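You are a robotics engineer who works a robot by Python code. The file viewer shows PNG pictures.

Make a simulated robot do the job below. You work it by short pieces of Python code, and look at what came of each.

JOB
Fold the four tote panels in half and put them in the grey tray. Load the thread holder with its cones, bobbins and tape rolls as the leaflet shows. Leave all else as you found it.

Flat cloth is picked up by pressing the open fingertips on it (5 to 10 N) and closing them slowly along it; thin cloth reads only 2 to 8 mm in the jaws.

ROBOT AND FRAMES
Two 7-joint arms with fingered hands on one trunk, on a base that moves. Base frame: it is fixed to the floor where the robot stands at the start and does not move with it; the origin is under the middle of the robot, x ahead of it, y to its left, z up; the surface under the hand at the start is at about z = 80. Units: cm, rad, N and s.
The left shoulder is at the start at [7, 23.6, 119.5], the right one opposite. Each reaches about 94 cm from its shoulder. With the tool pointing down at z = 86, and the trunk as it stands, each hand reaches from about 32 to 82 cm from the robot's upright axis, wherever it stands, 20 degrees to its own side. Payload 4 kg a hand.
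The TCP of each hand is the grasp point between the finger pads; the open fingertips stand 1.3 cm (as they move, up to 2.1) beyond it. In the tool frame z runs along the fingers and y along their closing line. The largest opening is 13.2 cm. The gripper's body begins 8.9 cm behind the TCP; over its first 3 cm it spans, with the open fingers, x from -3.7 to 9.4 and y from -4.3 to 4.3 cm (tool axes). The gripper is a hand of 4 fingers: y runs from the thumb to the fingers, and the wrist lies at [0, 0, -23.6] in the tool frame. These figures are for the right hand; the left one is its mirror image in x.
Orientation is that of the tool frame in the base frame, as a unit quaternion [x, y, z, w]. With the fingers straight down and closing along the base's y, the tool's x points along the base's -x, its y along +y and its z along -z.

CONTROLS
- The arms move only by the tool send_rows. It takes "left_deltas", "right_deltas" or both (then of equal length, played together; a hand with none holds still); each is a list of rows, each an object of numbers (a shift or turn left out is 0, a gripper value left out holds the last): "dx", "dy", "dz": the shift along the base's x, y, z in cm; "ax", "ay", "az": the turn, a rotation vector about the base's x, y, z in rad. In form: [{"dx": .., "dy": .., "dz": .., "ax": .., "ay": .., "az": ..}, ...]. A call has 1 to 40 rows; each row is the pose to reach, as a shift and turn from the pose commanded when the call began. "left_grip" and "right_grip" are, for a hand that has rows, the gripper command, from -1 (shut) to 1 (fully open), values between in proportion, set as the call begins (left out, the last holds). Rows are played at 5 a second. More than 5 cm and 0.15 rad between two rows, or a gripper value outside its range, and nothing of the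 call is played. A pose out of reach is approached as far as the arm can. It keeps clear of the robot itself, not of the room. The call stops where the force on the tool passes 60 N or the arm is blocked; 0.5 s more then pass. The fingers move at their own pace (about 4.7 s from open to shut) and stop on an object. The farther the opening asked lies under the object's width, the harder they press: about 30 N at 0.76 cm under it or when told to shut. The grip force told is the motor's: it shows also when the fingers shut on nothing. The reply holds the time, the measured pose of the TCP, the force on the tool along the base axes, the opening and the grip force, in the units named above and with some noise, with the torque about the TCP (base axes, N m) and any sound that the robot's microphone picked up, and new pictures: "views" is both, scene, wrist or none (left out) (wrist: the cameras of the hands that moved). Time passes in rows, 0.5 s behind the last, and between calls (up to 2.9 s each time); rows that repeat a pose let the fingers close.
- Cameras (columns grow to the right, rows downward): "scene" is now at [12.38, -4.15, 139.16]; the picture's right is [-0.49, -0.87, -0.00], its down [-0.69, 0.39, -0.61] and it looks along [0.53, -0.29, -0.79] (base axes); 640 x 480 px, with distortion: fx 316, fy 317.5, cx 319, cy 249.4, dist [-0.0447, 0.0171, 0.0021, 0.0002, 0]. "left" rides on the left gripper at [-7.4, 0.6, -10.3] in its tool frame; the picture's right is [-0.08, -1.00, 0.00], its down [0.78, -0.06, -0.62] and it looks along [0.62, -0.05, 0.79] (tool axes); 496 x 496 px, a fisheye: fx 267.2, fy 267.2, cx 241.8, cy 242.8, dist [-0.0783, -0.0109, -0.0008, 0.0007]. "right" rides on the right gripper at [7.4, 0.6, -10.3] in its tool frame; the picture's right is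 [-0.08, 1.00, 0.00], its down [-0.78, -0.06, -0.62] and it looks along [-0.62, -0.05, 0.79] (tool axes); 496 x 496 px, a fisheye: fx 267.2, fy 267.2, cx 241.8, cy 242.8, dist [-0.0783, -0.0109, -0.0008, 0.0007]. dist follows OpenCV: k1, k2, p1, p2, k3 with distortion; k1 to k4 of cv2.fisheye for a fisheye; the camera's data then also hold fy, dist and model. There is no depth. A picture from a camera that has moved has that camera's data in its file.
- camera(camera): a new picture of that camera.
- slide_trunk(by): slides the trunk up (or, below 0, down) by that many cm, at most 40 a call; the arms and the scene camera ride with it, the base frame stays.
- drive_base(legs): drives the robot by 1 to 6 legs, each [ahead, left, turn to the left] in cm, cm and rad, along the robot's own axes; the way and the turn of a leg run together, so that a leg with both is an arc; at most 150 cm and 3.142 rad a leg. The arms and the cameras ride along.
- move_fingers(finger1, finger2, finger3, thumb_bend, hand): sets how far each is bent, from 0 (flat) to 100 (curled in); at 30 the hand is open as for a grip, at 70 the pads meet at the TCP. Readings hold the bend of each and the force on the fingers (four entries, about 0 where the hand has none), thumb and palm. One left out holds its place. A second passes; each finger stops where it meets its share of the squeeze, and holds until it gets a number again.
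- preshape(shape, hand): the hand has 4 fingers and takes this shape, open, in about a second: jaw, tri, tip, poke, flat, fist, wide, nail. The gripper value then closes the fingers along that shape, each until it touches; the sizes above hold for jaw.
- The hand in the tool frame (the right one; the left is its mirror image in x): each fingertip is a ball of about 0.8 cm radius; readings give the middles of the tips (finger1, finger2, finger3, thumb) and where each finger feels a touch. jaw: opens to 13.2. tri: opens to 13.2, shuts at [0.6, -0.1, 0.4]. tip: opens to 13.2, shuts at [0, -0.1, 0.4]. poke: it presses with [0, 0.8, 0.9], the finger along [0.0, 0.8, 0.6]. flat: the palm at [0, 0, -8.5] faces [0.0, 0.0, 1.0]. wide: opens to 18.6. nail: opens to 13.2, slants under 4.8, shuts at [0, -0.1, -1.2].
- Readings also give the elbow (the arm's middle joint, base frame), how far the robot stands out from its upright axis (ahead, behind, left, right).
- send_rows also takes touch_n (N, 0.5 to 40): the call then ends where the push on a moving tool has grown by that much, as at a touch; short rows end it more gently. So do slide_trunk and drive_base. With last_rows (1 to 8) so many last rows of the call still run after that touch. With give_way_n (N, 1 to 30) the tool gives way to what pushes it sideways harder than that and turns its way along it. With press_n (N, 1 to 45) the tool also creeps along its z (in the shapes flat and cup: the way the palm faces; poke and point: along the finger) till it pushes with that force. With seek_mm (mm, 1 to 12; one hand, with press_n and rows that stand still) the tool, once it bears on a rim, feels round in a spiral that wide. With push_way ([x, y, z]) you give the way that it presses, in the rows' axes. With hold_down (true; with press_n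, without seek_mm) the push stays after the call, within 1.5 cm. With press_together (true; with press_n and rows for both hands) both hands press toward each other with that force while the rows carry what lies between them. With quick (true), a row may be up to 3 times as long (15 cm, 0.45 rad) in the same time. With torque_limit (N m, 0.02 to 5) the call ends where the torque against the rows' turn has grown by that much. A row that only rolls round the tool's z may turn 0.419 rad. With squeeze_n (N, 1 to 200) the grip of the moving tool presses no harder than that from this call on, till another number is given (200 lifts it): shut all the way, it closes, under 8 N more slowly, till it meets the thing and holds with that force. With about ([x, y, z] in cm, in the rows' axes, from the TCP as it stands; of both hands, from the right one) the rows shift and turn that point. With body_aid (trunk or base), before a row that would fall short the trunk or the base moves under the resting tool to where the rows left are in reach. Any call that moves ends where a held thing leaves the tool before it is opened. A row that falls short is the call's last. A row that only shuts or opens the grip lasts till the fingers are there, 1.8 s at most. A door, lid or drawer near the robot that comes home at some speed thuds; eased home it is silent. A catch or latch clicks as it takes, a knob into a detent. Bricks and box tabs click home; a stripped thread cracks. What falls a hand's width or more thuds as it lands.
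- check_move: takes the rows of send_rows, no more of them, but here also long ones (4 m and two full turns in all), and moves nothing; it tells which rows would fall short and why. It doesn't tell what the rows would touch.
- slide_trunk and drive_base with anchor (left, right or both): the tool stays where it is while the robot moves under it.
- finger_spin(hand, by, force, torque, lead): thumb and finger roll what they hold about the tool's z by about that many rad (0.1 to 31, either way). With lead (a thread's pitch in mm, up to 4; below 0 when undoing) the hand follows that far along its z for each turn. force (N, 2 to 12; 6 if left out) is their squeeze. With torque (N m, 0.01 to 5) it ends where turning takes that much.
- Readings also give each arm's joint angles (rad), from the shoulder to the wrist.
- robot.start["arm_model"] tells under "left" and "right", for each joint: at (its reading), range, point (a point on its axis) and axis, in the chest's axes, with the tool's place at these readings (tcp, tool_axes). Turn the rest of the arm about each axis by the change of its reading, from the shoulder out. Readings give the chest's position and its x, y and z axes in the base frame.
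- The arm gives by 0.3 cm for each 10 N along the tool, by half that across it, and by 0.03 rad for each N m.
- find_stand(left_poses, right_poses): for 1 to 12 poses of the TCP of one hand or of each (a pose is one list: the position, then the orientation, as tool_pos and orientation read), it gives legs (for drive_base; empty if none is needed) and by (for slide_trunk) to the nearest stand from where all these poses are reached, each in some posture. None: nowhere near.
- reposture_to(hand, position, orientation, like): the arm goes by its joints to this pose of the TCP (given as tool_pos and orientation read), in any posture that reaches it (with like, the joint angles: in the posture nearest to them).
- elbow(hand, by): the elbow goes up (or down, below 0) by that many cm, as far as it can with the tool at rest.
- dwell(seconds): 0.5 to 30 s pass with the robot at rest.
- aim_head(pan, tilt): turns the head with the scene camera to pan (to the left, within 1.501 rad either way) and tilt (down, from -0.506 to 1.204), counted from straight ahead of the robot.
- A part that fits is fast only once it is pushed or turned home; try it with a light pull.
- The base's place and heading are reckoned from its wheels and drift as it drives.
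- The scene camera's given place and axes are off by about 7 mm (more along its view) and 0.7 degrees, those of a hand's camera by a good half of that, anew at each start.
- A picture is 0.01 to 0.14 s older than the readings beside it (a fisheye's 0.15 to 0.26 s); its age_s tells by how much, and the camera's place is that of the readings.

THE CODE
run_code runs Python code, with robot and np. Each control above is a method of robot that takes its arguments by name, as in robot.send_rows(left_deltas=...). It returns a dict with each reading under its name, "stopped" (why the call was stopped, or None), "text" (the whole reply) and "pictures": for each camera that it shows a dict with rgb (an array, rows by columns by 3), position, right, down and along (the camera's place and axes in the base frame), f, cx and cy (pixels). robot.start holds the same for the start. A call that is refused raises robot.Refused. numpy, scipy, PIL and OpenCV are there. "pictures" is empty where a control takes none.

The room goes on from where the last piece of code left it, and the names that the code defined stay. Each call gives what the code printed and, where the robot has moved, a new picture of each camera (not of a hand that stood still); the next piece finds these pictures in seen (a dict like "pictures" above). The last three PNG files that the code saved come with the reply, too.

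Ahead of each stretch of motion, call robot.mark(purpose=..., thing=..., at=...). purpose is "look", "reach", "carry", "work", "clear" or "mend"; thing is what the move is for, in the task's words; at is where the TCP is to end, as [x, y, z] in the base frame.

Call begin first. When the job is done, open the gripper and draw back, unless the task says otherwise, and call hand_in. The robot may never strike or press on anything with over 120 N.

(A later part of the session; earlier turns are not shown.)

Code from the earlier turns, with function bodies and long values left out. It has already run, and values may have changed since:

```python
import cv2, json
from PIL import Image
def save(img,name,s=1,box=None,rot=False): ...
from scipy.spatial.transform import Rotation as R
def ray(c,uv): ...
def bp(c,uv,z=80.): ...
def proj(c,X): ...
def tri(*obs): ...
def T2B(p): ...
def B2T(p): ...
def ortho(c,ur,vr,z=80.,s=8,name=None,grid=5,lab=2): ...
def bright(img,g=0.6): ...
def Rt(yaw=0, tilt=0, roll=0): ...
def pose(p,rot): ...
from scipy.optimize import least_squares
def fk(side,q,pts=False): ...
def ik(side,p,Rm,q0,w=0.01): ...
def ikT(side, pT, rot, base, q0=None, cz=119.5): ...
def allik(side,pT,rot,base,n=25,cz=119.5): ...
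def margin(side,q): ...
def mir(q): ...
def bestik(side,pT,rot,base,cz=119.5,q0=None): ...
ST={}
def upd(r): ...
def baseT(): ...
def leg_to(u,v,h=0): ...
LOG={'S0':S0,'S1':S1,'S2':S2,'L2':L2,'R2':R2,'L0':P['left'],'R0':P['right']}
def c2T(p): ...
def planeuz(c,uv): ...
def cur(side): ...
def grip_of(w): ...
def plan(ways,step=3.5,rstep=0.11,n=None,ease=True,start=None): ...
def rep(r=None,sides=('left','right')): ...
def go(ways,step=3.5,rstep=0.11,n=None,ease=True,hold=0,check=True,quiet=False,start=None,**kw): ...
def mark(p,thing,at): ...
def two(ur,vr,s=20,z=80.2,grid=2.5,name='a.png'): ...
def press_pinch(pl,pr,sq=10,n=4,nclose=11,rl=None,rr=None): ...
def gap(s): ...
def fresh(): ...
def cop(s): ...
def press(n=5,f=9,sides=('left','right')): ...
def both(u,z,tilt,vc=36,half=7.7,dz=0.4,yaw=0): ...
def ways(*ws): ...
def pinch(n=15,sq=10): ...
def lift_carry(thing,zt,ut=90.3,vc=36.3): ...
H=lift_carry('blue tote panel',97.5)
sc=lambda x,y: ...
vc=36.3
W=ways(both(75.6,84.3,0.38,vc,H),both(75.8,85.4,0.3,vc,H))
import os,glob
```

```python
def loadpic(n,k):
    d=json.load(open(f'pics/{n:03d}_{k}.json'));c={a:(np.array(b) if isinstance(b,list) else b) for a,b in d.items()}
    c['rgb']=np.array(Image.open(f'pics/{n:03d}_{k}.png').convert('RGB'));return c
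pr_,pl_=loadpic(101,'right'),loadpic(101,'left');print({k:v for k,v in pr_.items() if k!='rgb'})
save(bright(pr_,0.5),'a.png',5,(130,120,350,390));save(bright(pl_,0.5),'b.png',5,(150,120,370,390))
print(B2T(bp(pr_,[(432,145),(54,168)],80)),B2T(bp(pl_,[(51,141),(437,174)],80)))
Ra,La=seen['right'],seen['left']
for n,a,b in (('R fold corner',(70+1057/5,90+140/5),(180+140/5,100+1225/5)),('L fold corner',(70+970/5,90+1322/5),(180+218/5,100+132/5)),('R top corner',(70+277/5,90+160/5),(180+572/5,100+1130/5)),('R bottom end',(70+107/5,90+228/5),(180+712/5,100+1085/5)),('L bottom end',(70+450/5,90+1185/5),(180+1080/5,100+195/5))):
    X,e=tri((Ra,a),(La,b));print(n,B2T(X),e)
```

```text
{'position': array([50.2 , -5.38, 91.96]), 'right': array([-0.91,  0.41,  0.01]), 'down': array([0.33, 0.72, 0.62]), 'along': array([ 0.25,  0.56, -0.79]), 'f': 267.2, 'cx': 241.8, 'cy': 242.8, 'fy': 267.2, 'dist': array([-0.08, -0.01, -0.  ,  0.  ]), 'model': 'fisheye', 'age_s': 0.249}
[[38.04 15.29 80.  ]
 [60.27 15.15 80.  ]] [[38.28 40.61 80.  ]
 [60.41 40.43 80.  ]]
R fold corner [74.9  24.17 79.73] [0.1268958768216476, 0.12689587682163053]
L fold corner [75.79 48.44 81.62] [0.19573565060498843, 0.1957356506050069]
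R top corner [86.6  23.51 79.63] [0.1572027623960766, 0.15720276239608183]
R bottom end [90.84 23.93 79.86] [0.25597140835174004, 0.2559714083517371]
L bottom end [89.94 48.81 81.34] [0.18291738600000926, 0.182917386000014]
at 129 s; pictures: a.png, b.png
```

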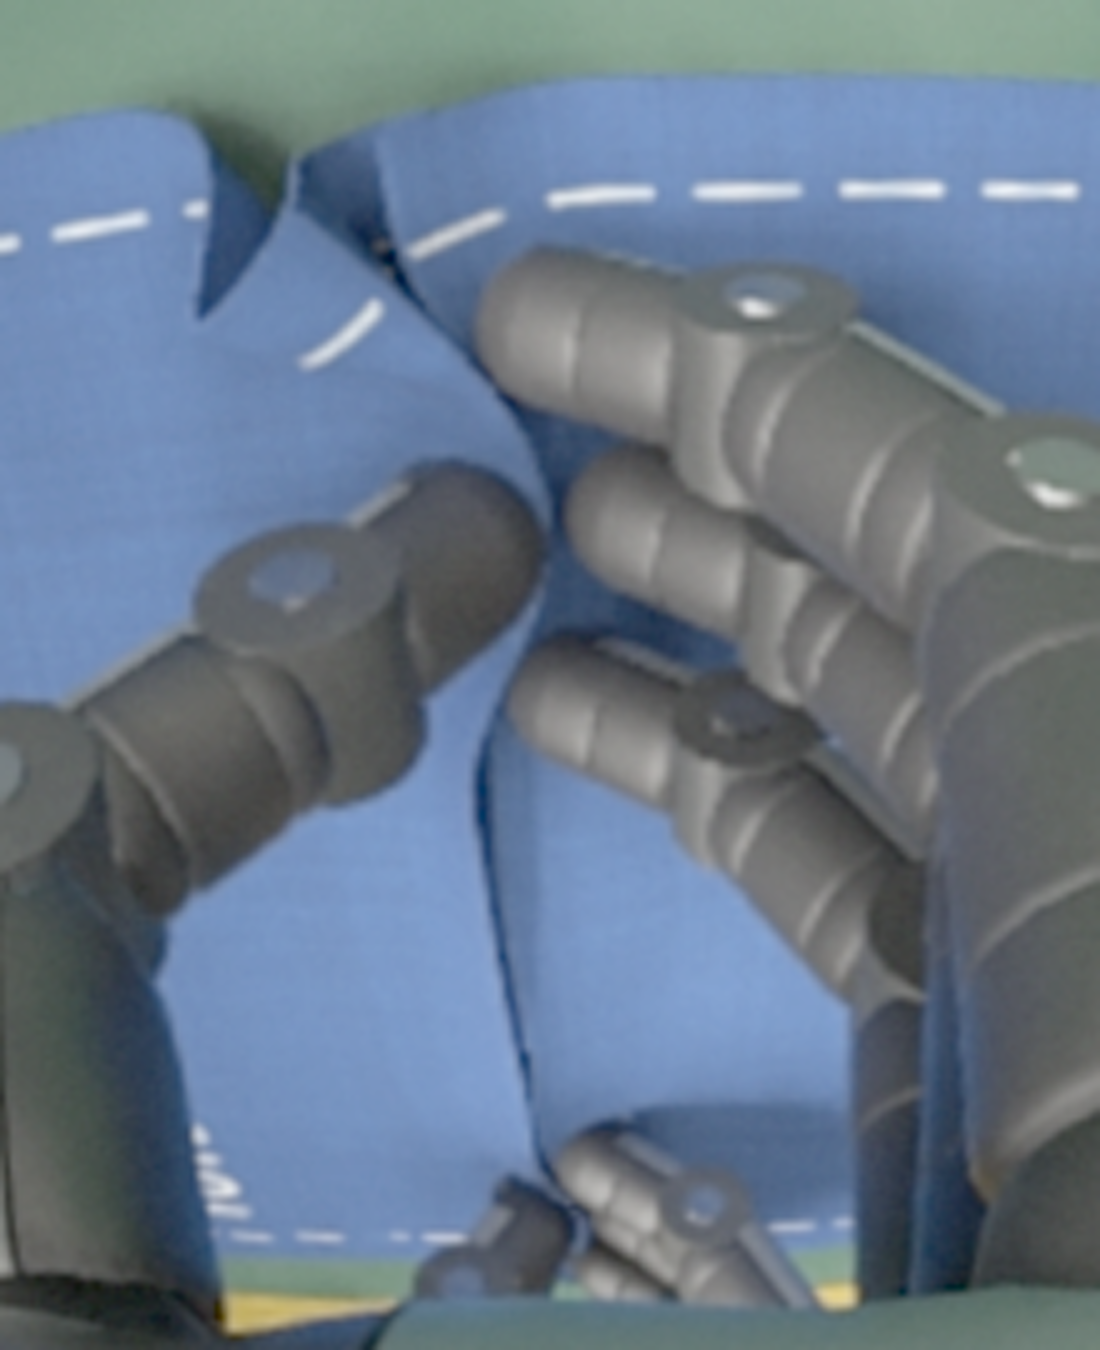

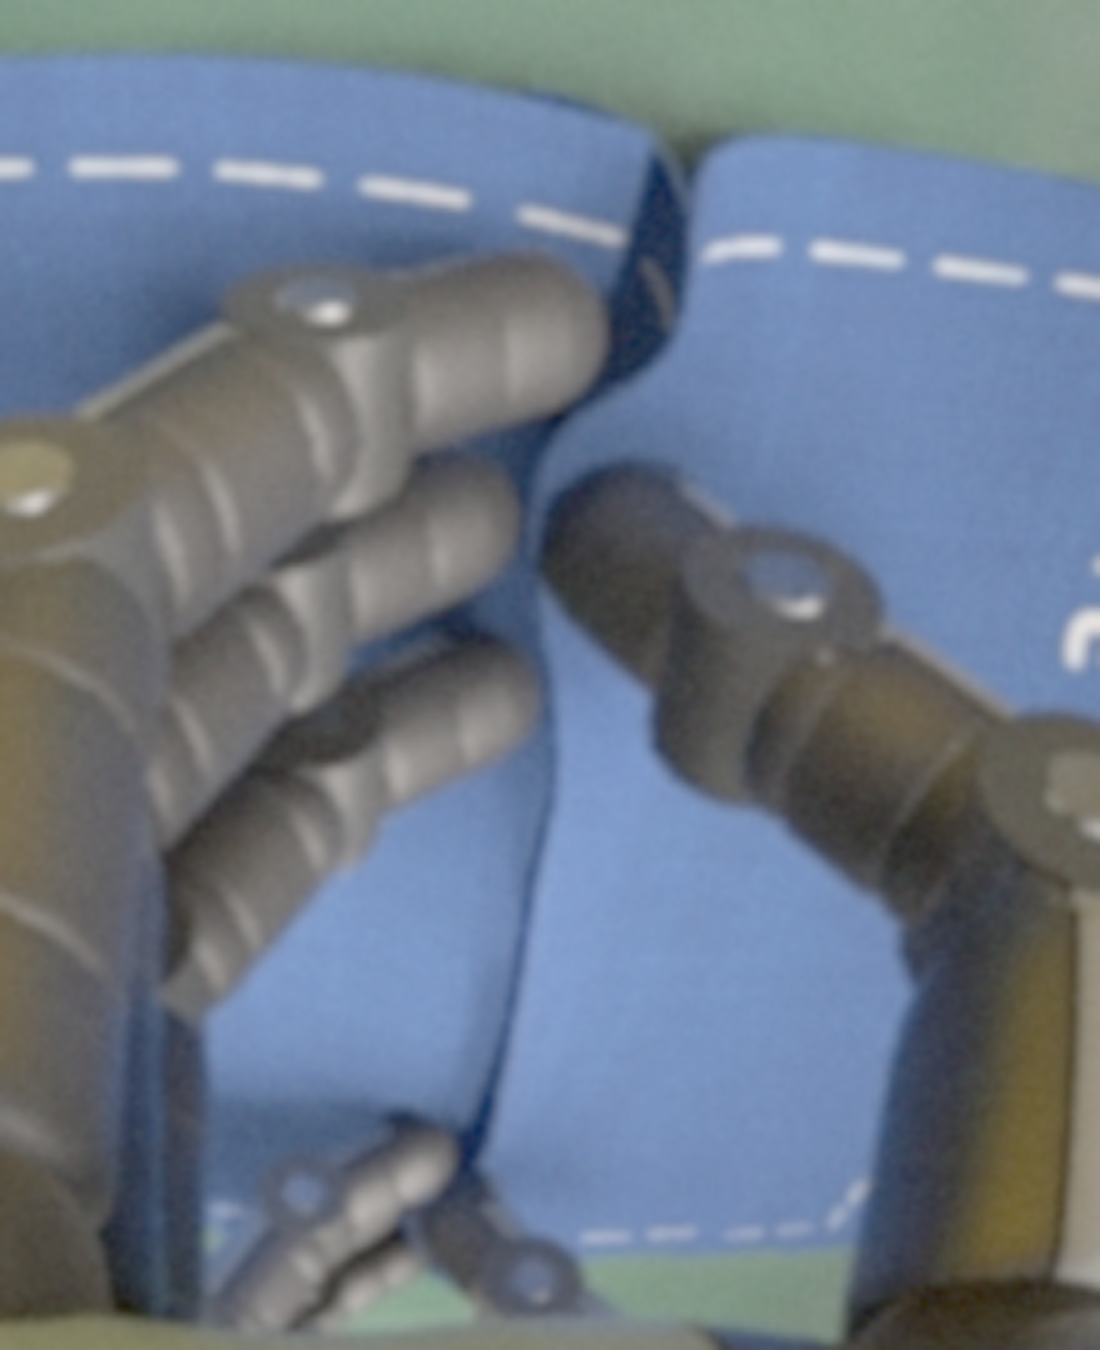

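```python
fs=sorted(glob.glob('pics/*.json'))
IDX=[]
for f in fs:
    n,k=os.path.basename(f)[:-5].split('_');d=json.load(open(f))
    IDX.append((int(n),k,B2T(d['position']).round(1).tolist()))
last={}
for n,k,p in IDX:
    if k not in last or np.linalg.norm(np.array(p)-last[k])>0.35: print(n,k,p);last[k]=np.array(p)
print([os.path.basename(f) for f in sorted(glob.glob('pics/*.png'))][:12])
```

```text
0 left [53.8, 15.8, 111.4]
0 right [50.8, -38.0, 111.7]
0 scene [13.1, 0.4, 139.2]
2 scene [11.8, 6.7, 139.7]
10 scene [22.5, 8.4, 151.7]
11 left [64.9, 2.1, 123.5]
11 right [43.1, -47.2, 123.7]
17 left [49.4, 16.5, 111.3]
17 right [49.4, -18.4, 112.3]
21 left [49.2, 15.3, 91.5]
21 right [48.9, -15.2, 91.9]
27 left [49.3, 15.4, 95.4]
27 right [48.9, -15.2, 95.9]
27 scene [22.8, 8.6, 151.8]
31 left [49.5, 15.3, 92.9]
31 right [50.8, -13.7, 95.0]
36 right [50.8, -13.7, 90.3]
43 left [44.5, 18.2, 95.8]
43 right [43.1, -13.6, 95.8]
48 left [44.5, 18.1, 91.5]
48 right [42.9, -13.2, 92.0]
55 left [36.6, 17.7, 91.6]
55 right [35.4, -14.0, 95.3]
62 left [42.3, 14.5, 96.3]
63 right [40.9, -14.9, 96.4]
69 left [44.6, 13.9, 91.5]
69 right [38.0, -15.0, 91.9]
74 left [45.2, 13.7, 108.8]
74 right [46.2, -15.2, 109.3]
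75 scene [26.5, 36.8, 151.7]
76 scene [26.9, 34.8, 151.7]
77 left [49.0, 42.6, 108.9]
77 right [50.2, 13.7, 109.3]
83 left [85.6, 51.1, 103.1]
83 right [85.6, 20.9, 103.4]
86 left [72.0, 51.5, 91.0]
87 right [72.1, 20.5, 91.6]
92 left [72.3, 51.5, 93.0]
93 right [72.2, 20.6, 93.5]
99 left [49.0, 43.3, 91.4]
99 right [49.3, 12.2, 91.9]
106 left [83.3, 51.5, 105.1]
107 right [83.2, 21.3, 105.5]
112 left [70.8, 51.6, 93.3]
113 right [70.8, 21.1, 93.8]
118 left [72.1, 51.6, 95.0]
119 right [72.1, 21.1, 95.4]
['000_left.png', '000_right.png', '000_scene.png', '001_left.png', '001_right.png', '001_scene.png', '002_scene.png', '003_left.png', '003_right.png', '003_scene.png', '008_left.png', '008_right.png']
at 129 s; pictures: none, as the robot has not moved
```

```python
def patch(c,p,half,s=12):
    return ortho(c,(p[0]-half,p[0]+half),(p[1]-half,p[1]+half),z=p[2],s=s,grid=0)[:int(round(2*half*s)),:int(round(2*half*s))]
PICS={}
for n,k in [(0,'left'),(0,'right'),(0,'scene'),(2,'scene'),(11,'scene'),(11,'left'),(11,'right'),(17,'left'),(17,'right'),(21,'left'),(21,'right'),(43,'left'),(43,'right'),(62,'left'),(63,'right'),(74,'left'),(74,'right'),(75,'scene'),(77,'scene'),(77,'left'),(77,'right'),(83,'left'),(83,'right'),(86,'left'),(87,'right'),(92,'left'),(93,'right'),(99,'left'),(99,'right'),(106,'left'),(107,'right'),(108,'scene'),(118,'left'),(119,'right')]:
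    try:
        c=loadpic(n,k);c.setdefault('model','radial');PICS[(n,k)]=c
    except Exception as e: print(n,k,e)
# name: (approx pos, ref picture, last valid picture number)
FE={'w_nl':((35.4,12.9,80.1),(17,'left'),21),'w_nr':((34.8,-12.1,80.1),(17,'right'),21),'w_fr':((64.4,-12.9,80.1),(17,'right'),21),'w_fl':((64.8,12.6,80.1),(17,'left'),21),
'w_notl':((50.2,12.2,80.1),(17,'left'),21),'w_notr':((49.5,-12.4,80.1),(17,'right'),21),'w_t':((61.7,7.5,80.1),(17,'left'),21),'w_30':((61.7,3.8,80.1),(17,'left'),21),
'b_nl':((35.1,40.2,80.1),(77,'left'),99),'b_nr':((35.2,15.3,80.1),(77,'right'),99),'b_fr':((64.9,15.8,80.1),(77,'right'),99),'b_fl':((64.3,40.8,80.1),(77,'left'),99),'b_t':((61.3,36.5,80.1),(77,'left'),99),
'y_nr':((34.6,43.4,80.1),(77,'left'),999),'y_fr':((64,42.8,80.1),(77,'left'),999),'y_not':((49.2,43.1,80.1),(77,'left'),999),
'leaf':((53.6,-16.2,80.1),(17,'right'),999),'scr1':((48,-17.4,81.2),(17,'right'),999),'scr2':((34.7,-17.4,81.2),(17,'right'),999),
'tr_fr':((97.6,18,80.4),(83,'right'),999),'tr_fl':((96.8,54,80.4),(83,'left'),999),'trt_fr':((98.2,17.7,84.7),(83,'right'),999),'trt_fl':((97.5,54.2,84.7),(83,'left'),999),
'trt_nr':((68.7,17.6,84.7),(77,'right'),999),'trt_nl':((68.2,54,84.7),(77,'left'),999),'ybob':((68.3,4.9,81.1),(11,'left'),999)}
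def gray(im): 
    g=cv2.GaussianBlur((im.astype(np.float32)/255)**0.7,(0,0),1.2);return g
OBS=[];tiles=[]
for fn,(p,ref,lastn) in FE.items():
    T=gray(patch(PICS[ref],p,1.75));row=[]
    for key,c in PICS.items():
        if key[0]>lastn: continue
        uv=proj(c,T2B(p))
        if (T2B(p)-c['position'])@c['along']<1: continue
        if c['model']=='fisheye':
            if np.hypot(uv[0]-c['cx'],uv[1]-c['cy'])>250 or min(uv)<8 or max(uv)>488: continue
        elif not(8<uv[0]<632 and 8<uv[1]<472): continue
        I=gray(patch(c,p,4.25))
        m=cv2.matchTemplate(I,T,cv2.TM_CCOEFF_NORMED);_,mx,_,(x,y)=cv2.minMaxLoc(m)
        if mx<0.88 or x in(0,m.shape[1]-1) or y in (0,m.shape[0]-1): continue
        dx=0.5*(m[y,x-1]-m[y,x+1])/(m[y,x-1]-2*m[y,x]+m[y,x+1]);dy=0.5*(m[y-1,x]-m[y+1,x])/(m[y-1,x]-2*m[y,x]+m[y+1,x])
        q=np.array([p[0]-(y+dy-30)/12,p[1]-(x+dx-30)/12,p[2]])
        OBS.append((fn,key,proj(c,T2B(q)),mx));row.append(f'{key[0]}{key[1][0]}({q[0]-p[0]:.1f},{q[1]-p[1]:.1f})')
    print(fn,' '.join(row))
    tiles.append(patch(PICS[ref],p,4.25))
tiles+= [np.zeros_like(tiles[0])]*(27-len(tiles))
Image.fromarray(bright(np.vstack([np.hstack(tiles[i:i+9]) for i in(0,9,18)]))).save('a.png')
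```

```text
w_nl 0l(-0.2,-0.0) 0s(-0.7,-1.4) 2s(-0.0,-1.2) 11s(-0.3,-1.5) 11l(-0.2,-0.5) 17l(0.0,-0.0) 17r(-0.1,-0.4) 21l(0.8,0.0)
w_nr 0l(0.3,0.8) 0s(-0.6,-1.5) 11l(0.3,-0.0) 17r(0.0,0.0) 21r(0.4,-0.1)
w_fr 0l(-0.0,1.1) 0s(0.1,-1.6) 2s(1.0,-1.6) 11s(0.3,-2.0) 11l(0.1,0.2) 17l(-1.4,1.1) 17r(-0.0,0.0) 21r(-0.4,-0.2)
w_fl 0l(-0.2,0.1) 0r(0.4,-0.7) 0s(0.1,-1.8) 2s(1.1,-1.6) 11s(0.7,-2.0) 11l(0.1,-0.4) 11r(0.2,-1.2) 17l(-0.0,-0.0) 17r(0.3,-0.5) 21l(-0.8,-0.0)
w_notl 0l(-0.2,0.0) 0r(0.1,-0.9) 0s(-0.2,-1.6) 2s(0.5,-1.4) 11s(0.2,-1.8) 11l(-0.1,-0.4) 17l(-0.0,0.0) 17r(0.1,-0.4) 21l(-0.1,0.1) 21r(0.1,-1.2)
w_notr 0l(0.2,1.0) 0r(0.3,-0.5) 0s(-0.2,-1.6) 2s(0.5,-1.5) 11s(-0.0,-1.8) 11l(0.2,0.2) 11r(-0.0,-0.9) 17l(0.2,1.1) 17r(0.0,-0.0) 21r(-0.1,-0.1)
w_t 0l(-0.2,0.0) 0r(0.4,-1.0) 0s(0.1,-2.0) 2s(1.0,-1.8) 11s(0.6,-2.2) 17l(-0.0,-0.0) 17r(0.2,-0.7) 21l(-0.7,0.3)
w_30 0l(-0.1,0.0) 0s(0.1,-2.1) 2s(1.0,-2.0) 11s(0.5,-2.4) 11l(0.1,-0.6) 17l(-0.0,-0.0) 17r(0.2,-0.8)
b_nl 0l(-0.8,-0.8) 0s(-0.8,-1.7) 2s(-0.1,-1.3) 11s(-0.2,-1.6) 17r(-0.3,-0.6) 75s(-0.4,-1.4) 77s(-0.4,-1.4) 77l(-0.0,0.0) 99l(0.5,0.2)
b_nr 0l(-0.4,-0.3) 0s(-0.8,-1.6) 2s(-0.1,-1.4) 11s(-0.4,-1.7) 11l(-0.2,-0.7) 17l(-0.2,-0.3) 17r(-0.2,-0.7) 43l(-0.1,-0.2) 74l(-0.2,-0.4) 77s(-0.5,-1.8) 77r(-0.0,-0.0) 99r(0.2,-0.2)
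b_fr 11s(0.3,-1.9) 11l(-0.3,-0.6) 17l(-0.4,-0.1) 17r(-0.0,-0.7) 43l(-1.0,-0.1) 74l(-0.5,-0.1) 77r(0.0,-0.0) 99r(-0.5,-0.2)
b_fl 0s(-0.1,-2.1) 2s(1.0,-1.6) 11s(0.7,-2.1) 77l(0.0,-0.0) 92l(0.9,0.5) 99l(-0.8,-0.0)
b_t 0s(-0.2,-2.2) 2s(0.9,-1.7) 11s(0.5,-2.2) 11l(-0.4,-1.1) 17r(0.2,-1.0) 77l(-0.0,-0.0) 92l(1.0,0.6) 93r(0.5,-0.5) 99l(-0.8,0.3)
y_nr 0l(-0.8,-0.8) 0s(-0.7,-1.6) 2s(-0.0,-1.1) 11s(-0.1,-1.5) 11l(-0.6,-1.1) 17r(-0.1,-0.7) 75s(-0.3,-1.2) 77l(0.0,-0.0)
y_fr 0s(-0.2,-2.0) 2s(0.9,-1.5) 11s(0.7,-2.0) 11l(-0.4,-1.0) 17r(0.3,-0.9) 74r(0.4,-0.9) 77l(0.0,0.0) 99l(-0.8,-0.1) 108s(0.2,-1.8)
y_not 0s(-0.4,-1.8) 2s(0.4,-1.3) 11s(0.3,-1.8) 11l(-0.5,-1.1) 17r(0.1,-0.8) 75s(0.1,-1.5) 77s(-0.2,-1.6) 77l(0.0,-0.0) 99l(-0.1,0.0) 108s(-0.2,-1.6) 119r(0.7,-0.5)
leaf 0l(0.1,0.8) 11l(-0.0,0.1) 17r(-0.0,0.0) 74r(0.1,-0.1)
scr1 0r(0.3,-0.1) 0s(0.1,-1.9) 2s(0.8,-1.9) 11s(0.2,-2.1) 11l(0.3,-0.0) 11r(0.1,-0.5) 17l(0.3,0.7) 17r(-0.0,-0.0) 43r(-0.0,-0.1) 63r(-0.1,-0.1) 74r(0.1,-0.0) 77s(-0.1,-2.4) 108s(-0.2,-2.4)
scr2 11l(0.3,-0.1) 17r(0.0,-0.0) 63r(-0.0,-0.1) 74r(0.1,0.0)
tr_fr 83r(-0.0,0.0) 107r(-0.1,0.0)
tr_fl 83l(0.0,-0.0) 106l(-0.3,-0.1) 118l(-1.9,-0.2)
trt_fr 83r(0.0,0.0) 107r(-0.1,0.0)
trt_fl 83l(0.0,0.0) 106l(-0.1,0.1)
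trt_nr 0r(0.0,-0.5) 0s(-0.1,-1.7) 2s(1.0,-1.5) 11s(0.5,-1.9) 11r(-0.2,-1.0) 17l(-0.4,-0.1) 17r(0.1,-0.3) 43r(-0.1,-0.7) 63r(0.0,-0.4) 74l(-0.5,-0.2) 77r(0.0,0.0)
trt_nl 
ybob 0l(-0.2,0.6) 11s(0.7,-1.8) 11l(0.0,0.0) 11r(0.2,-0.7) 17l(-0.1,0.5) 17r(0.3,-0.1) 21r(0.0,-0.5) 43r(0.0,-0.4) 62l(-0.8,0.6) 63r(0.1,-0.3) 74l(-0.1,0.4) 74r(0.4,-0.1) 77r(0.3,0.4) 108s(0.4,-1.8)
at 129 s; pictures: a.png
```

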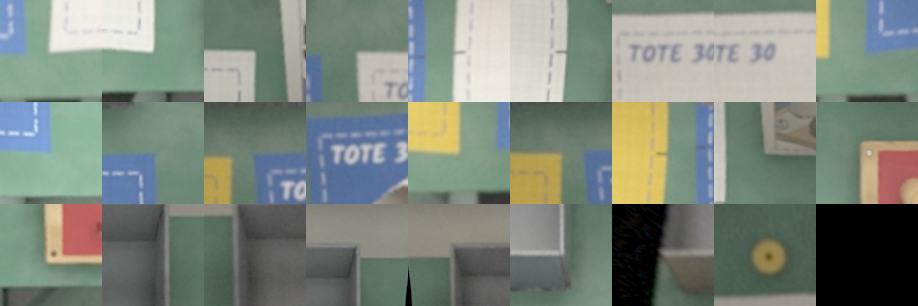

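```python
def corr(c,k,cal=None,extra=None):
    d=(CAL if cal is None else cal)[k]
    A=np.c_[c['right'],c['down'],c['along']]
    o=dict(c);A2=A@R.from_rotvec(d[:3]).as_matrix();pos=c['position']+A@d[3:6]
    if extra is not None:
        A2=R.from_rotvec(extra[3:6]).as_matrix()@A2;pos=pos+extra[:3]
    o.update(position=pos,right=A2[:,0],down=A2[:,1],along=A2[:,2]);return o
keys=sorted({o[1] for o in OBS});fns=sorted({o[0] for o in OBS})
def stand(n): return 0 if n<10 else (1 if n<75 else 2)
ZOFF={'left':0.2,'right':-0.2,'scene':0}
TIPOBS=[]
def unpack(x):
    cal={k:x[6*i:6*i+6] for i,k in enumerate(('left','right','scene'))};i=18
    st=np.vstack([x[i:i+3],np.zeros(3),x[i+3:i+6]]);i+=6
    ex={k:x[i+6*j:i+6*j+6] for j,k in enumerate(keys)};i+=6*len(keys)
    F={f:x[i+3*j:i+3*j+3] for j,f in enumerate(fns)}
    return cal,st,ex,F
def res(x):
    cal,st,ex,F=unpack(x);out=[]
    cams={k:corr(PICS[k],k[1],cal,ex[k]+np.array([0,0,ZOFF[k[1]],0,0,0])) for k in keys}
    for fn,k,uv,_ in OBS:
        s=st[stand(k[0])];p=F[fn];q=p+np.array([s[0]-s[2]*(p[1]-20),s[1]+s[2]*(p[0]-10),0])
        out.append((proj(cams[k],T2B(q))-uv)/0.6)
    for k,c,X,uv in TIPOBS: out.append((proj(corr(c,k,cal),X)-uv)/1.5)
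    out=[np.concatenate(out)]
    for k in cal: out.append(cal[k]/np.array([.008]*3+[.4]*3)/(1.7 if k=='scene' else 1))
    out.append((st/np.array([.4,.4,.004])).ravel())
    for k in keys: out.append(ex[k]/np.array([.15]*3+[.003]*3))
    for f in fns: out.append([(F[f][2]-FE[f][0][2])/(0.05 if FE[f][0][2]==80.1 else 0.6)])
    return np.concatenate(out)
x0=np.r_[np.zeros(24+6*len(keys)),np.concatenate([FE[f][0] for f in fns])]
import time;t0=time.time()
sol=least_squares(res,x0,loss='soft_l1',f_scale=1.5,x_scale='jac',max_nfev=12)
CAL,stn,ex,F=unpack(sol.x)
print(time.time()-t0,np.median(np.abs(sol.fun[:2*len(OBS)]))*0.6)
for k in CAL: print(k,np.round(CAL[k][:3],4).tolist(),CAL[k][3:])
print(stn.round(3).tolist());print({f:F[f].round(2).tolist() for f in fns})
```

```text
15.030436515808105 0.18291407527286196
left [-0.0008, -0.0012, 0.0032] [-0.    0.06 -0.24]
right [-0.0018, 0.0024, -0.0009] [-0.    0.1  -0.15]
scene [0.0001, -0.008, 0.0015] [-0.78 -0.    0.44]
[[-0.081, -0.046, 0.001], [0.0, 0.0, 0.0], [0.019, 0.034, 0.0]]
{'b_fl': [64.51, 40.64, 80.07], 'b_fr': [64.86, 15.68, 80.06], 'b_nl': [34.66, 40.22, 80.05], 'b_nr': [34.82, 15.12, 80.07], 'b_t': [61.41, 36.27, 80.05], 'leaf': [53.61, -16.13, 80.11], 'scr1': [48.01, -17.37, 81.31], 'scr2': [34.69, -17.38, 81.27], 'tr_fl': [96.83, 54.0, 80.01], 'tr_fr': [97.51, 17.99, 80.27], 'trt_fl': [97.5, 54.26, 84.72], 'trt_fr': [98.12, 17.69, 84.6], 'trt_nr': [68.68, 17.49, 84.8], 'w_30': [61.93, 3.38, 80.09], 'w_fl': [65.11, 12.43, 80.11], 'w_fr': [64.48, -12.75, 80.05], 'w_nl': [35.03, 12.96, 80.05], 'w_notl': [50.18, 12.14, 80.08], 'w_notr': [49.47, -12.27, 79.99], 'w_nr': [34.69, -12.01, 80.04], 'w_t': [61.93, 7.21, 80.07], 'y_fr': [64.21, 42.68, 80.09], 'y_not': [49.12, 43.09, 80.06], 'y_nr': [34.16, 43.48, 80.09],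 'ybob': [68.63, 5.08, 81.08]}
at 129 s; pictures: none, as the robot has not moved
```

```python
def C(k,c=None):
    c=seen[k] if c is None else c
    return corr(c,k,CAL,np.array([0,0,ZOFF[k],0,0,0]))
def tipsB(s):
    return np.array(ST[s+'_tool_pos'])+np.array([0,0,ZOFF[s]])+R.from_quat(ST[s+'_orientation']).apply(ST[s+'_fingertips'])
def overlay(k,pts,box,s=5,g=0.5,rad=None,c=None):
    c=C(k,c);im=bright(c['rgb'],g)[box[1]:box[3],box[0]:box[2]]
    im=cv2.resize(np.ascontiguousarray(im),None,fx=s,fy=s,interpolation=cv2.INTER_CUBIC)
    for i,X in enumerate(pts):
        uv=(proj(c,X)-box[:2]+0.5)*s-0.5
        cv2.drawMarker(im,tuple(int(round(a)) for a in uv),(255,0,0),cv2.MARKER_CROSS,8,1)
        if rad:
            d=X-c['position'];d/=np.linalg.norm(d);a=np.cross(d,[0.3,0.5,0.8]);a/=np.linalg.norm(a);b=np.cross(d,a);t=np.linspace(0,2*np.pi,40)[:,None]
            q=(proj(c,X+rad*(np.cos(t)*a+np.sin(t)*b))-box[:2]+0.5)*s-0.5
            cv2.polylines(im,[q.round().astype(np.int32)],True,(255,255,0),1)
    return im
pts=np.vstack([tipsB('left'),tipsB('right')])
Image.fromarray(overlay('right',pts,(110,140,390,390),rad=0.8)).save('a.png')
Image.fromarray(overlay('left',pts,(110,140,390,390),rad=0.8)).save('b.png')
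Ra,La=C('right'),C('left')
for n,a,b in (('R fold corner',(70+1057/5,90+140/5),(180+140/5,100+1225/5)),('L fold corner',(70+970/5,90+1322/5),(180+218/5,100+132/5)),('R top corner',(70+277/5,90+160/5),(180+572/5,100+1130/5)),('R bottom end',(70+107/5,90+228/5),(180+712/5,100+1085/5)),('L bottom end',(70+450/5,90+1185/5),(180+1080/5,100+195/5))):
    X,e=tri((Ra,np.array(a)-.4),(La,np.array(b)-.4));print(n,B2T(X),e)
```

```text
R fold corner [74.76 24.1  79.98] [0.09467908477809786, 0.09467908477811736]
L fold corner [75.75 48.46 81.59] [0.14555433065635534, 0.14555433065633616]
R top corner [86.4  23.48 79.87] [0.07501152658110581, 0.07501152658109668]
R bottom end [90.65 23.9  80.08] [0.14865982324017246, 0.14865982324017085]
L bottom end [89.97 48.83 81.43] [0.015825410672334183, 0.01582541067233542]
at 129 s; pictures: a.png, b.png
```

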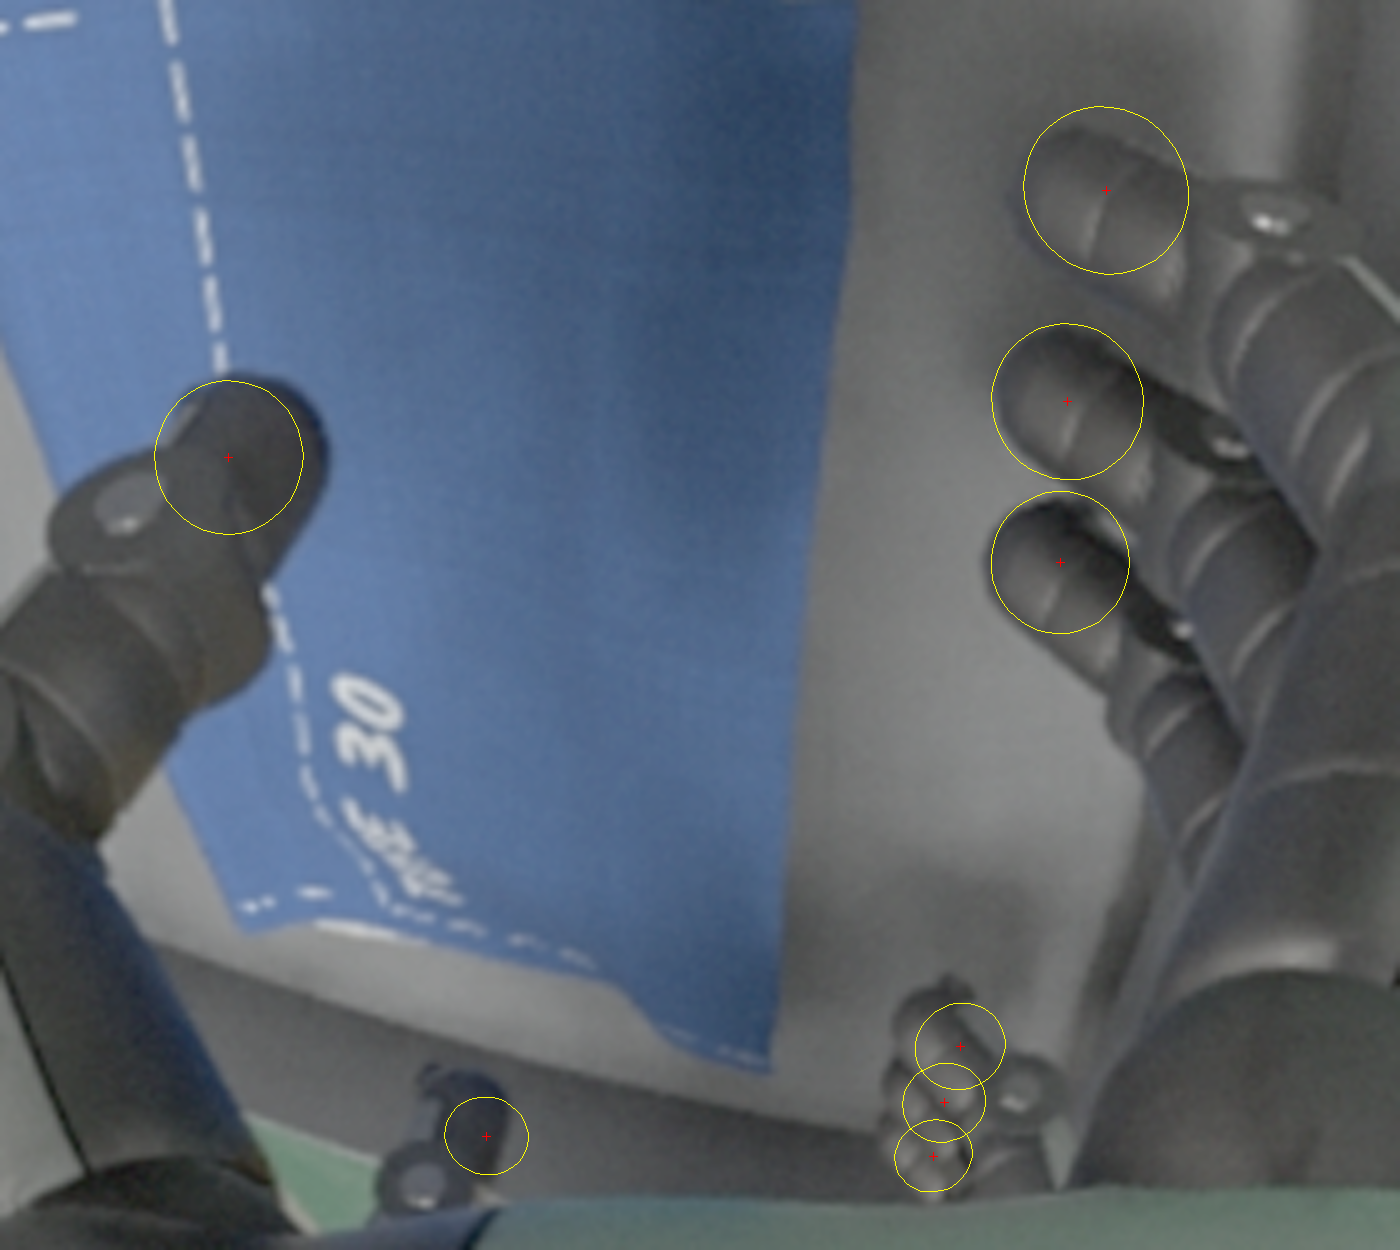

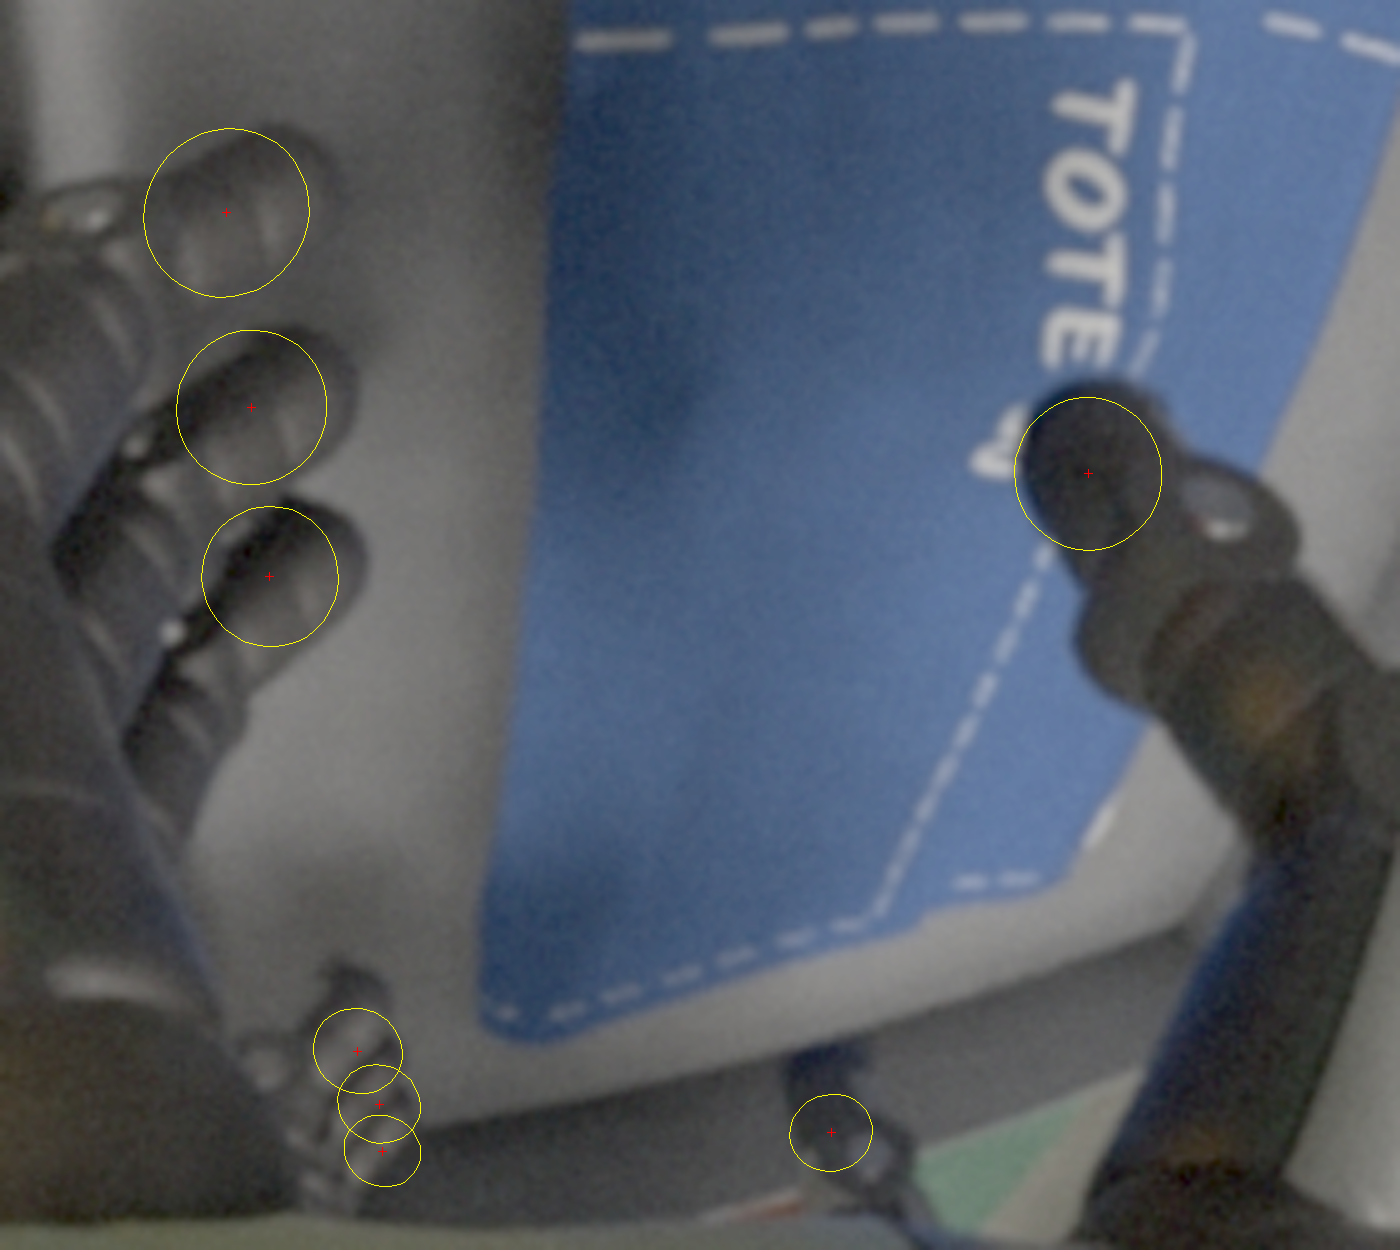

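```python
def wristpts(s):
    P_=fk(s,np.array(ST[s+'_joint angles']),True);return np.array([c2T(p) for p in P_[3:7]])
mark('mend','blue tote panel',[90,36,83.5])
W=ways(both(79,87.2,0.28,vc,7.9),both(85.8,85.3,0.27,vc,7.9,dz=0))
r=go(W,step=2.0,quiet=True)
r=upd(robot.send_rows(left_deltas=[{}]*9,right_deltas=[{}]*9,press_n=1.5));rep(r)
print(B2T(tipsB('left')),B2T(tipsB('right')));print(wristpts('left'))
fresh();LOG['D0']=dict(seen)
```

```text
> left joints allow a turn about the tool's z of: [2.618, -6.283]
  > right joints allow a turn about the tool's z of: [6.283, -2.618]
left T [85.88 44.16 85.3 ] F [-0.21 -0.29  0.6 ] w 6.9 gf 0.1 ff [0.1, 0.1, 0.1, 0.0, 0.1, 0.0] q [ 1.5   0.04 -2.17  0.8  -0.89  0.14 -0.65]
right T [85.95 28.33 84.88] F [-0.17 -0.7   0.  ] w 6.96 gf 0.0 ff [0.1, 0.1, 0.0, 0.0, 0.0, 0.0] q [ 1.48 -0.02 -2.17  0.72 -0.91  0.15 -0.65]
[[81.81 46.46 83.98]
 [81.88 44.15 83.82]
 [81.85 41.83 83.79]
 [90.22 44.19 86.36]] [[81.76 26.04 83.03]
 [81.96 28.43 83.07]
 [81.81 30.61 83.03]
 [90.27 28.3  85.53]]
[[ 54.82  57.62 127.19]
 [ 76.45  43.77 115.56]
 [ 79.36  44.42 108.31]
 [ 80.82  44.39 103.  ]]
at 134 s; pictures: scene, right, left
```

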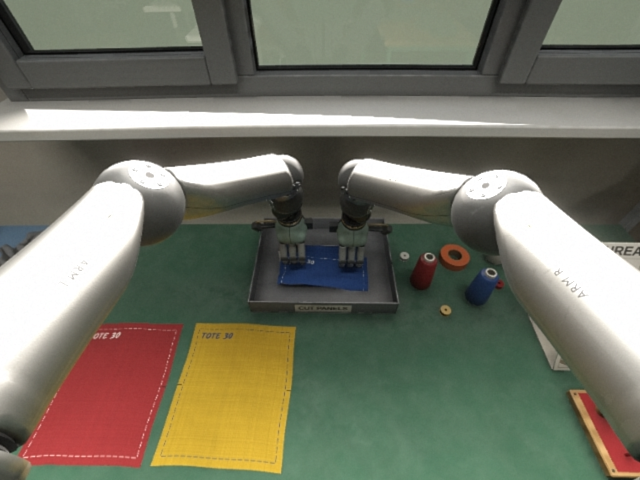

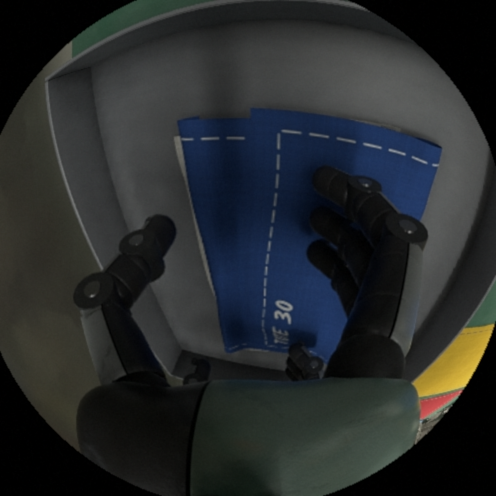

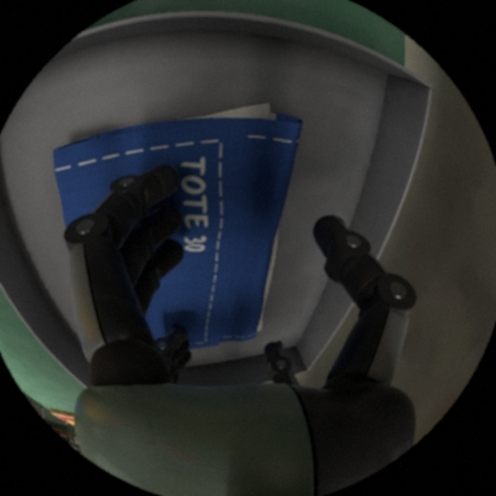

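```python
f0={s:ST[s+'_force'][2] for s in('left','right')}
def down(dl,dr,n,touch=1.2):
    kw={}
    if dl: kw['left_deltas']=[{'dz':-dl*(i+1)/n} for i in range(n)]
    if dr: kw['right_deltas']=[{'dz':-dr*(i+1)/n} for i in range(n)]
    r=upd(robot.send_rows(**kw,touch_n=touch));print(r['stopped'])
    for s in('left','right'): print(s,'tips z',tipsB(s)[:3,2]-0.8,'F',B2T(ST[s+'_force']))
    return r
r=down(2.1,1.4,10)
```

```text
None
left tips z [81.05 80.9  80.87] F [-0.11 -0.57  1.  ]
right tips z [80.79 80.86 80.84] F [-0.83 -0.63  0.4 ]
at 137 s; pictures: scene, right, left
```

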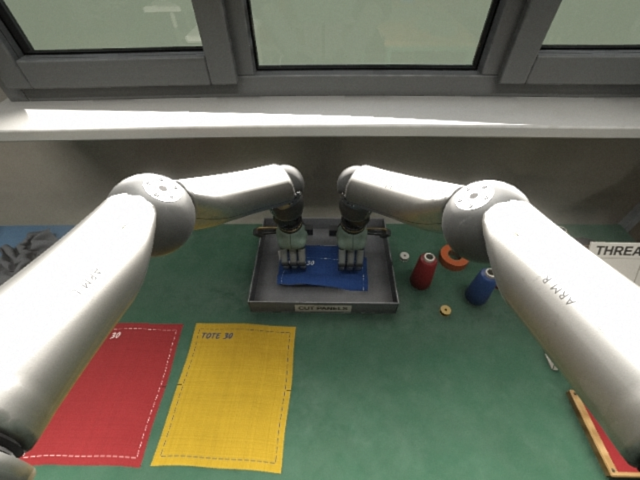

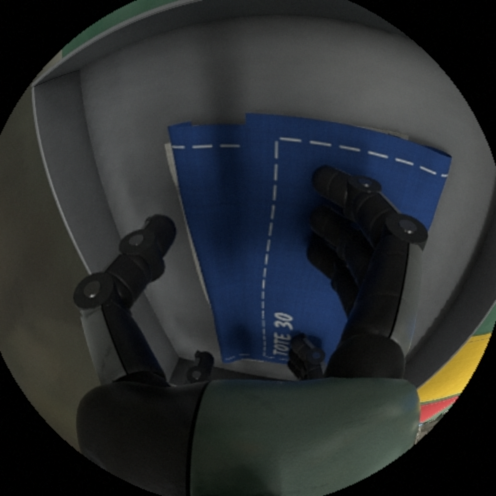

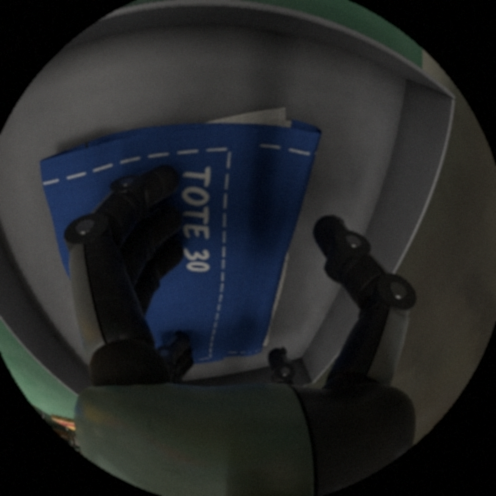

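```python
def twoC(ur,vr,s=20,z=80.2,grid=2.5,name='a.png',g=0.6,pics=None):
    pics=pics or seen
    a=ortho(C('left',pics['left']),ur,vr,s=s,z=z,grid=grid);b=ortho(C('right',pics['right']),ur,vr,s=s,z=z,grid=grid)
    im=bright(np.hstack([a,b]),g)
    if name: Image.fromarray(im).save(name)
    return im
im0=twoC((71,95),(19,53),z=80.7,name=None)
r=down(0.25,0.25,3,1.0)
pl,pr=cur('left')[0],cur('right')[0]
r=go({'left':[(pl+[1.5,0,0],None)],'right':[(pr+[1.5,0,0],None)]},n=5,ease=False)
fresh();im1=twoC((71,95),(19,53),z=80.7,name=None)
Image.fromarray(np.vstack([im0,im1])).save('a.png')
```

```text
stopped in row 3 (right hand): the force on the tool changed by as much as was asked; the commanded pose now lies on the row's line, as far along as the tool got
left tips z [81.01 80.97 80.83] F [-0.25 -0.2   1.  ]
right tips z [80.82 80.89 80.83] F [-0.52 -0.62  0.6 ]
  > left joints allow a turn about the tool's z of: [2.443, -4.014]
  > right joints allow a turn about the tool's z of: [3.84, -2.618]
left T [87.41 44.05 83.15] F [-0.25 -0.2   0.9 ] w 6.9 gf 0.0 ff [0.0, 0.0, 0.0, 0.0, 0.1, 0.1] q [ 1.42 -0.07 -2.23  0.56 -0.86  0.25 -0.71]
right T [87.65 28.35 83.5 ] F [-1.15 -0.64  1.4 ] w 6.99 gf 0.0 ff [0.1, 0.0, 0.1, 0.0, 0.0, 0.0] q [ 1.39 -0.15 -2.27  0.42 -0.88  0.31 -0.71]
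at 140 s; pictures: scene, right, left, a.png
```

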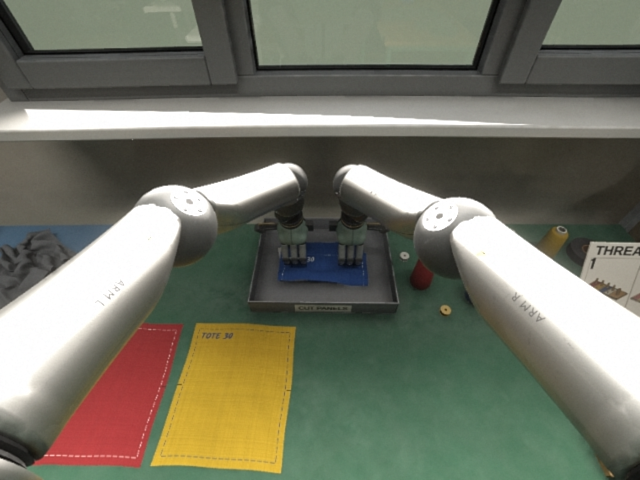

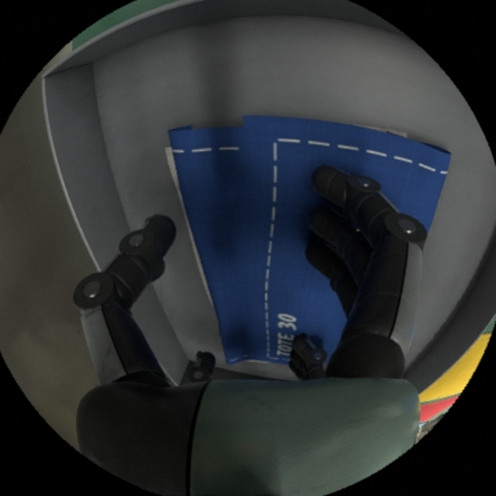

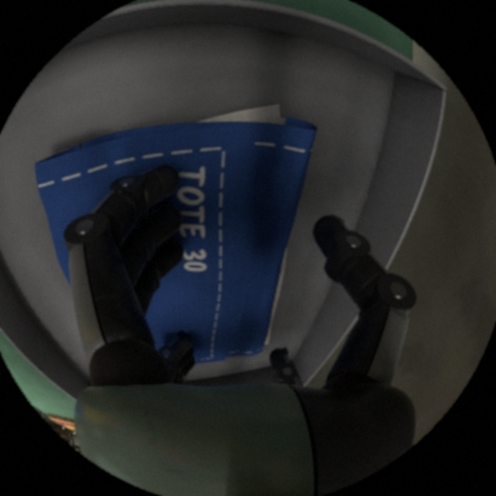

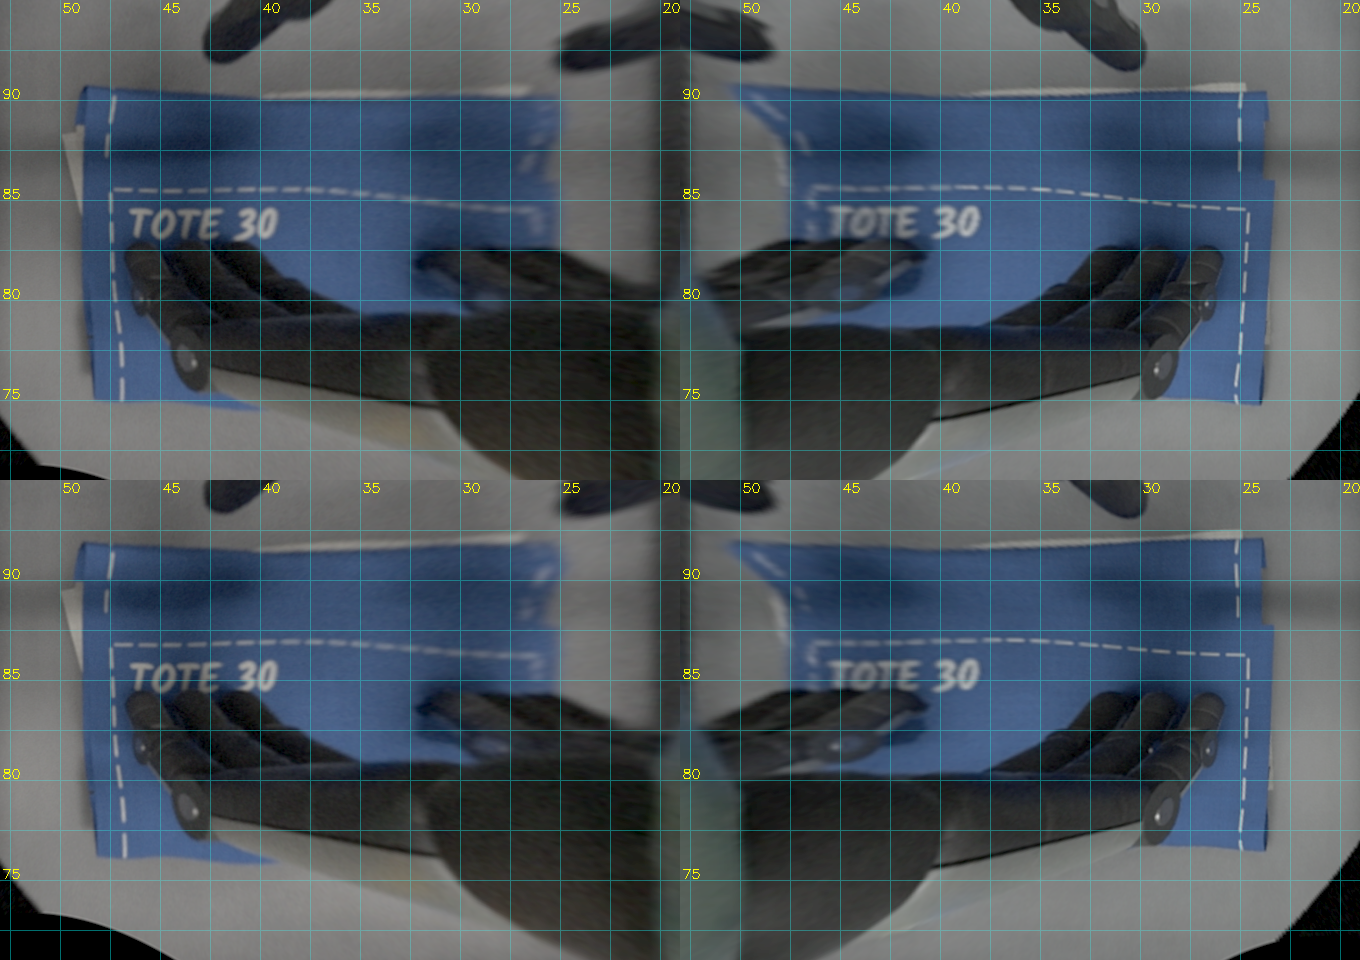

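```python
r=upd(robot.drive_base(legs=[[2.6,0,0]],touch_n=8));rep(r);print(baseT())
fresh();im1=twoC((73,99),(19,53),z=80.7)
```

```text
left T [89.99 44.12 83.19] F [ 0.07 -0.19  0.6 ] w 6.9 gf 0.1 ff [0.0, 0.0, 0.0, 0.0, 0.0, 0.0] q [ 1.42 -0.06 -2.23  0.56 -0.86  0.24 -0.71]
right T [90.23 28.38 83.5 ] F [-0.37 -0.45  0.2 ] w 6.93 gf 0.0 ff [0.0, 0.0, 0.1, 0.0, 0.1, 0.0] q [ 1.39 -0.15 -2.26  0.43 -0.88  0.3  -0.71]
[15.46 34.55  0.01]
at 141 s; pictures: scene, right, left, a.png
```

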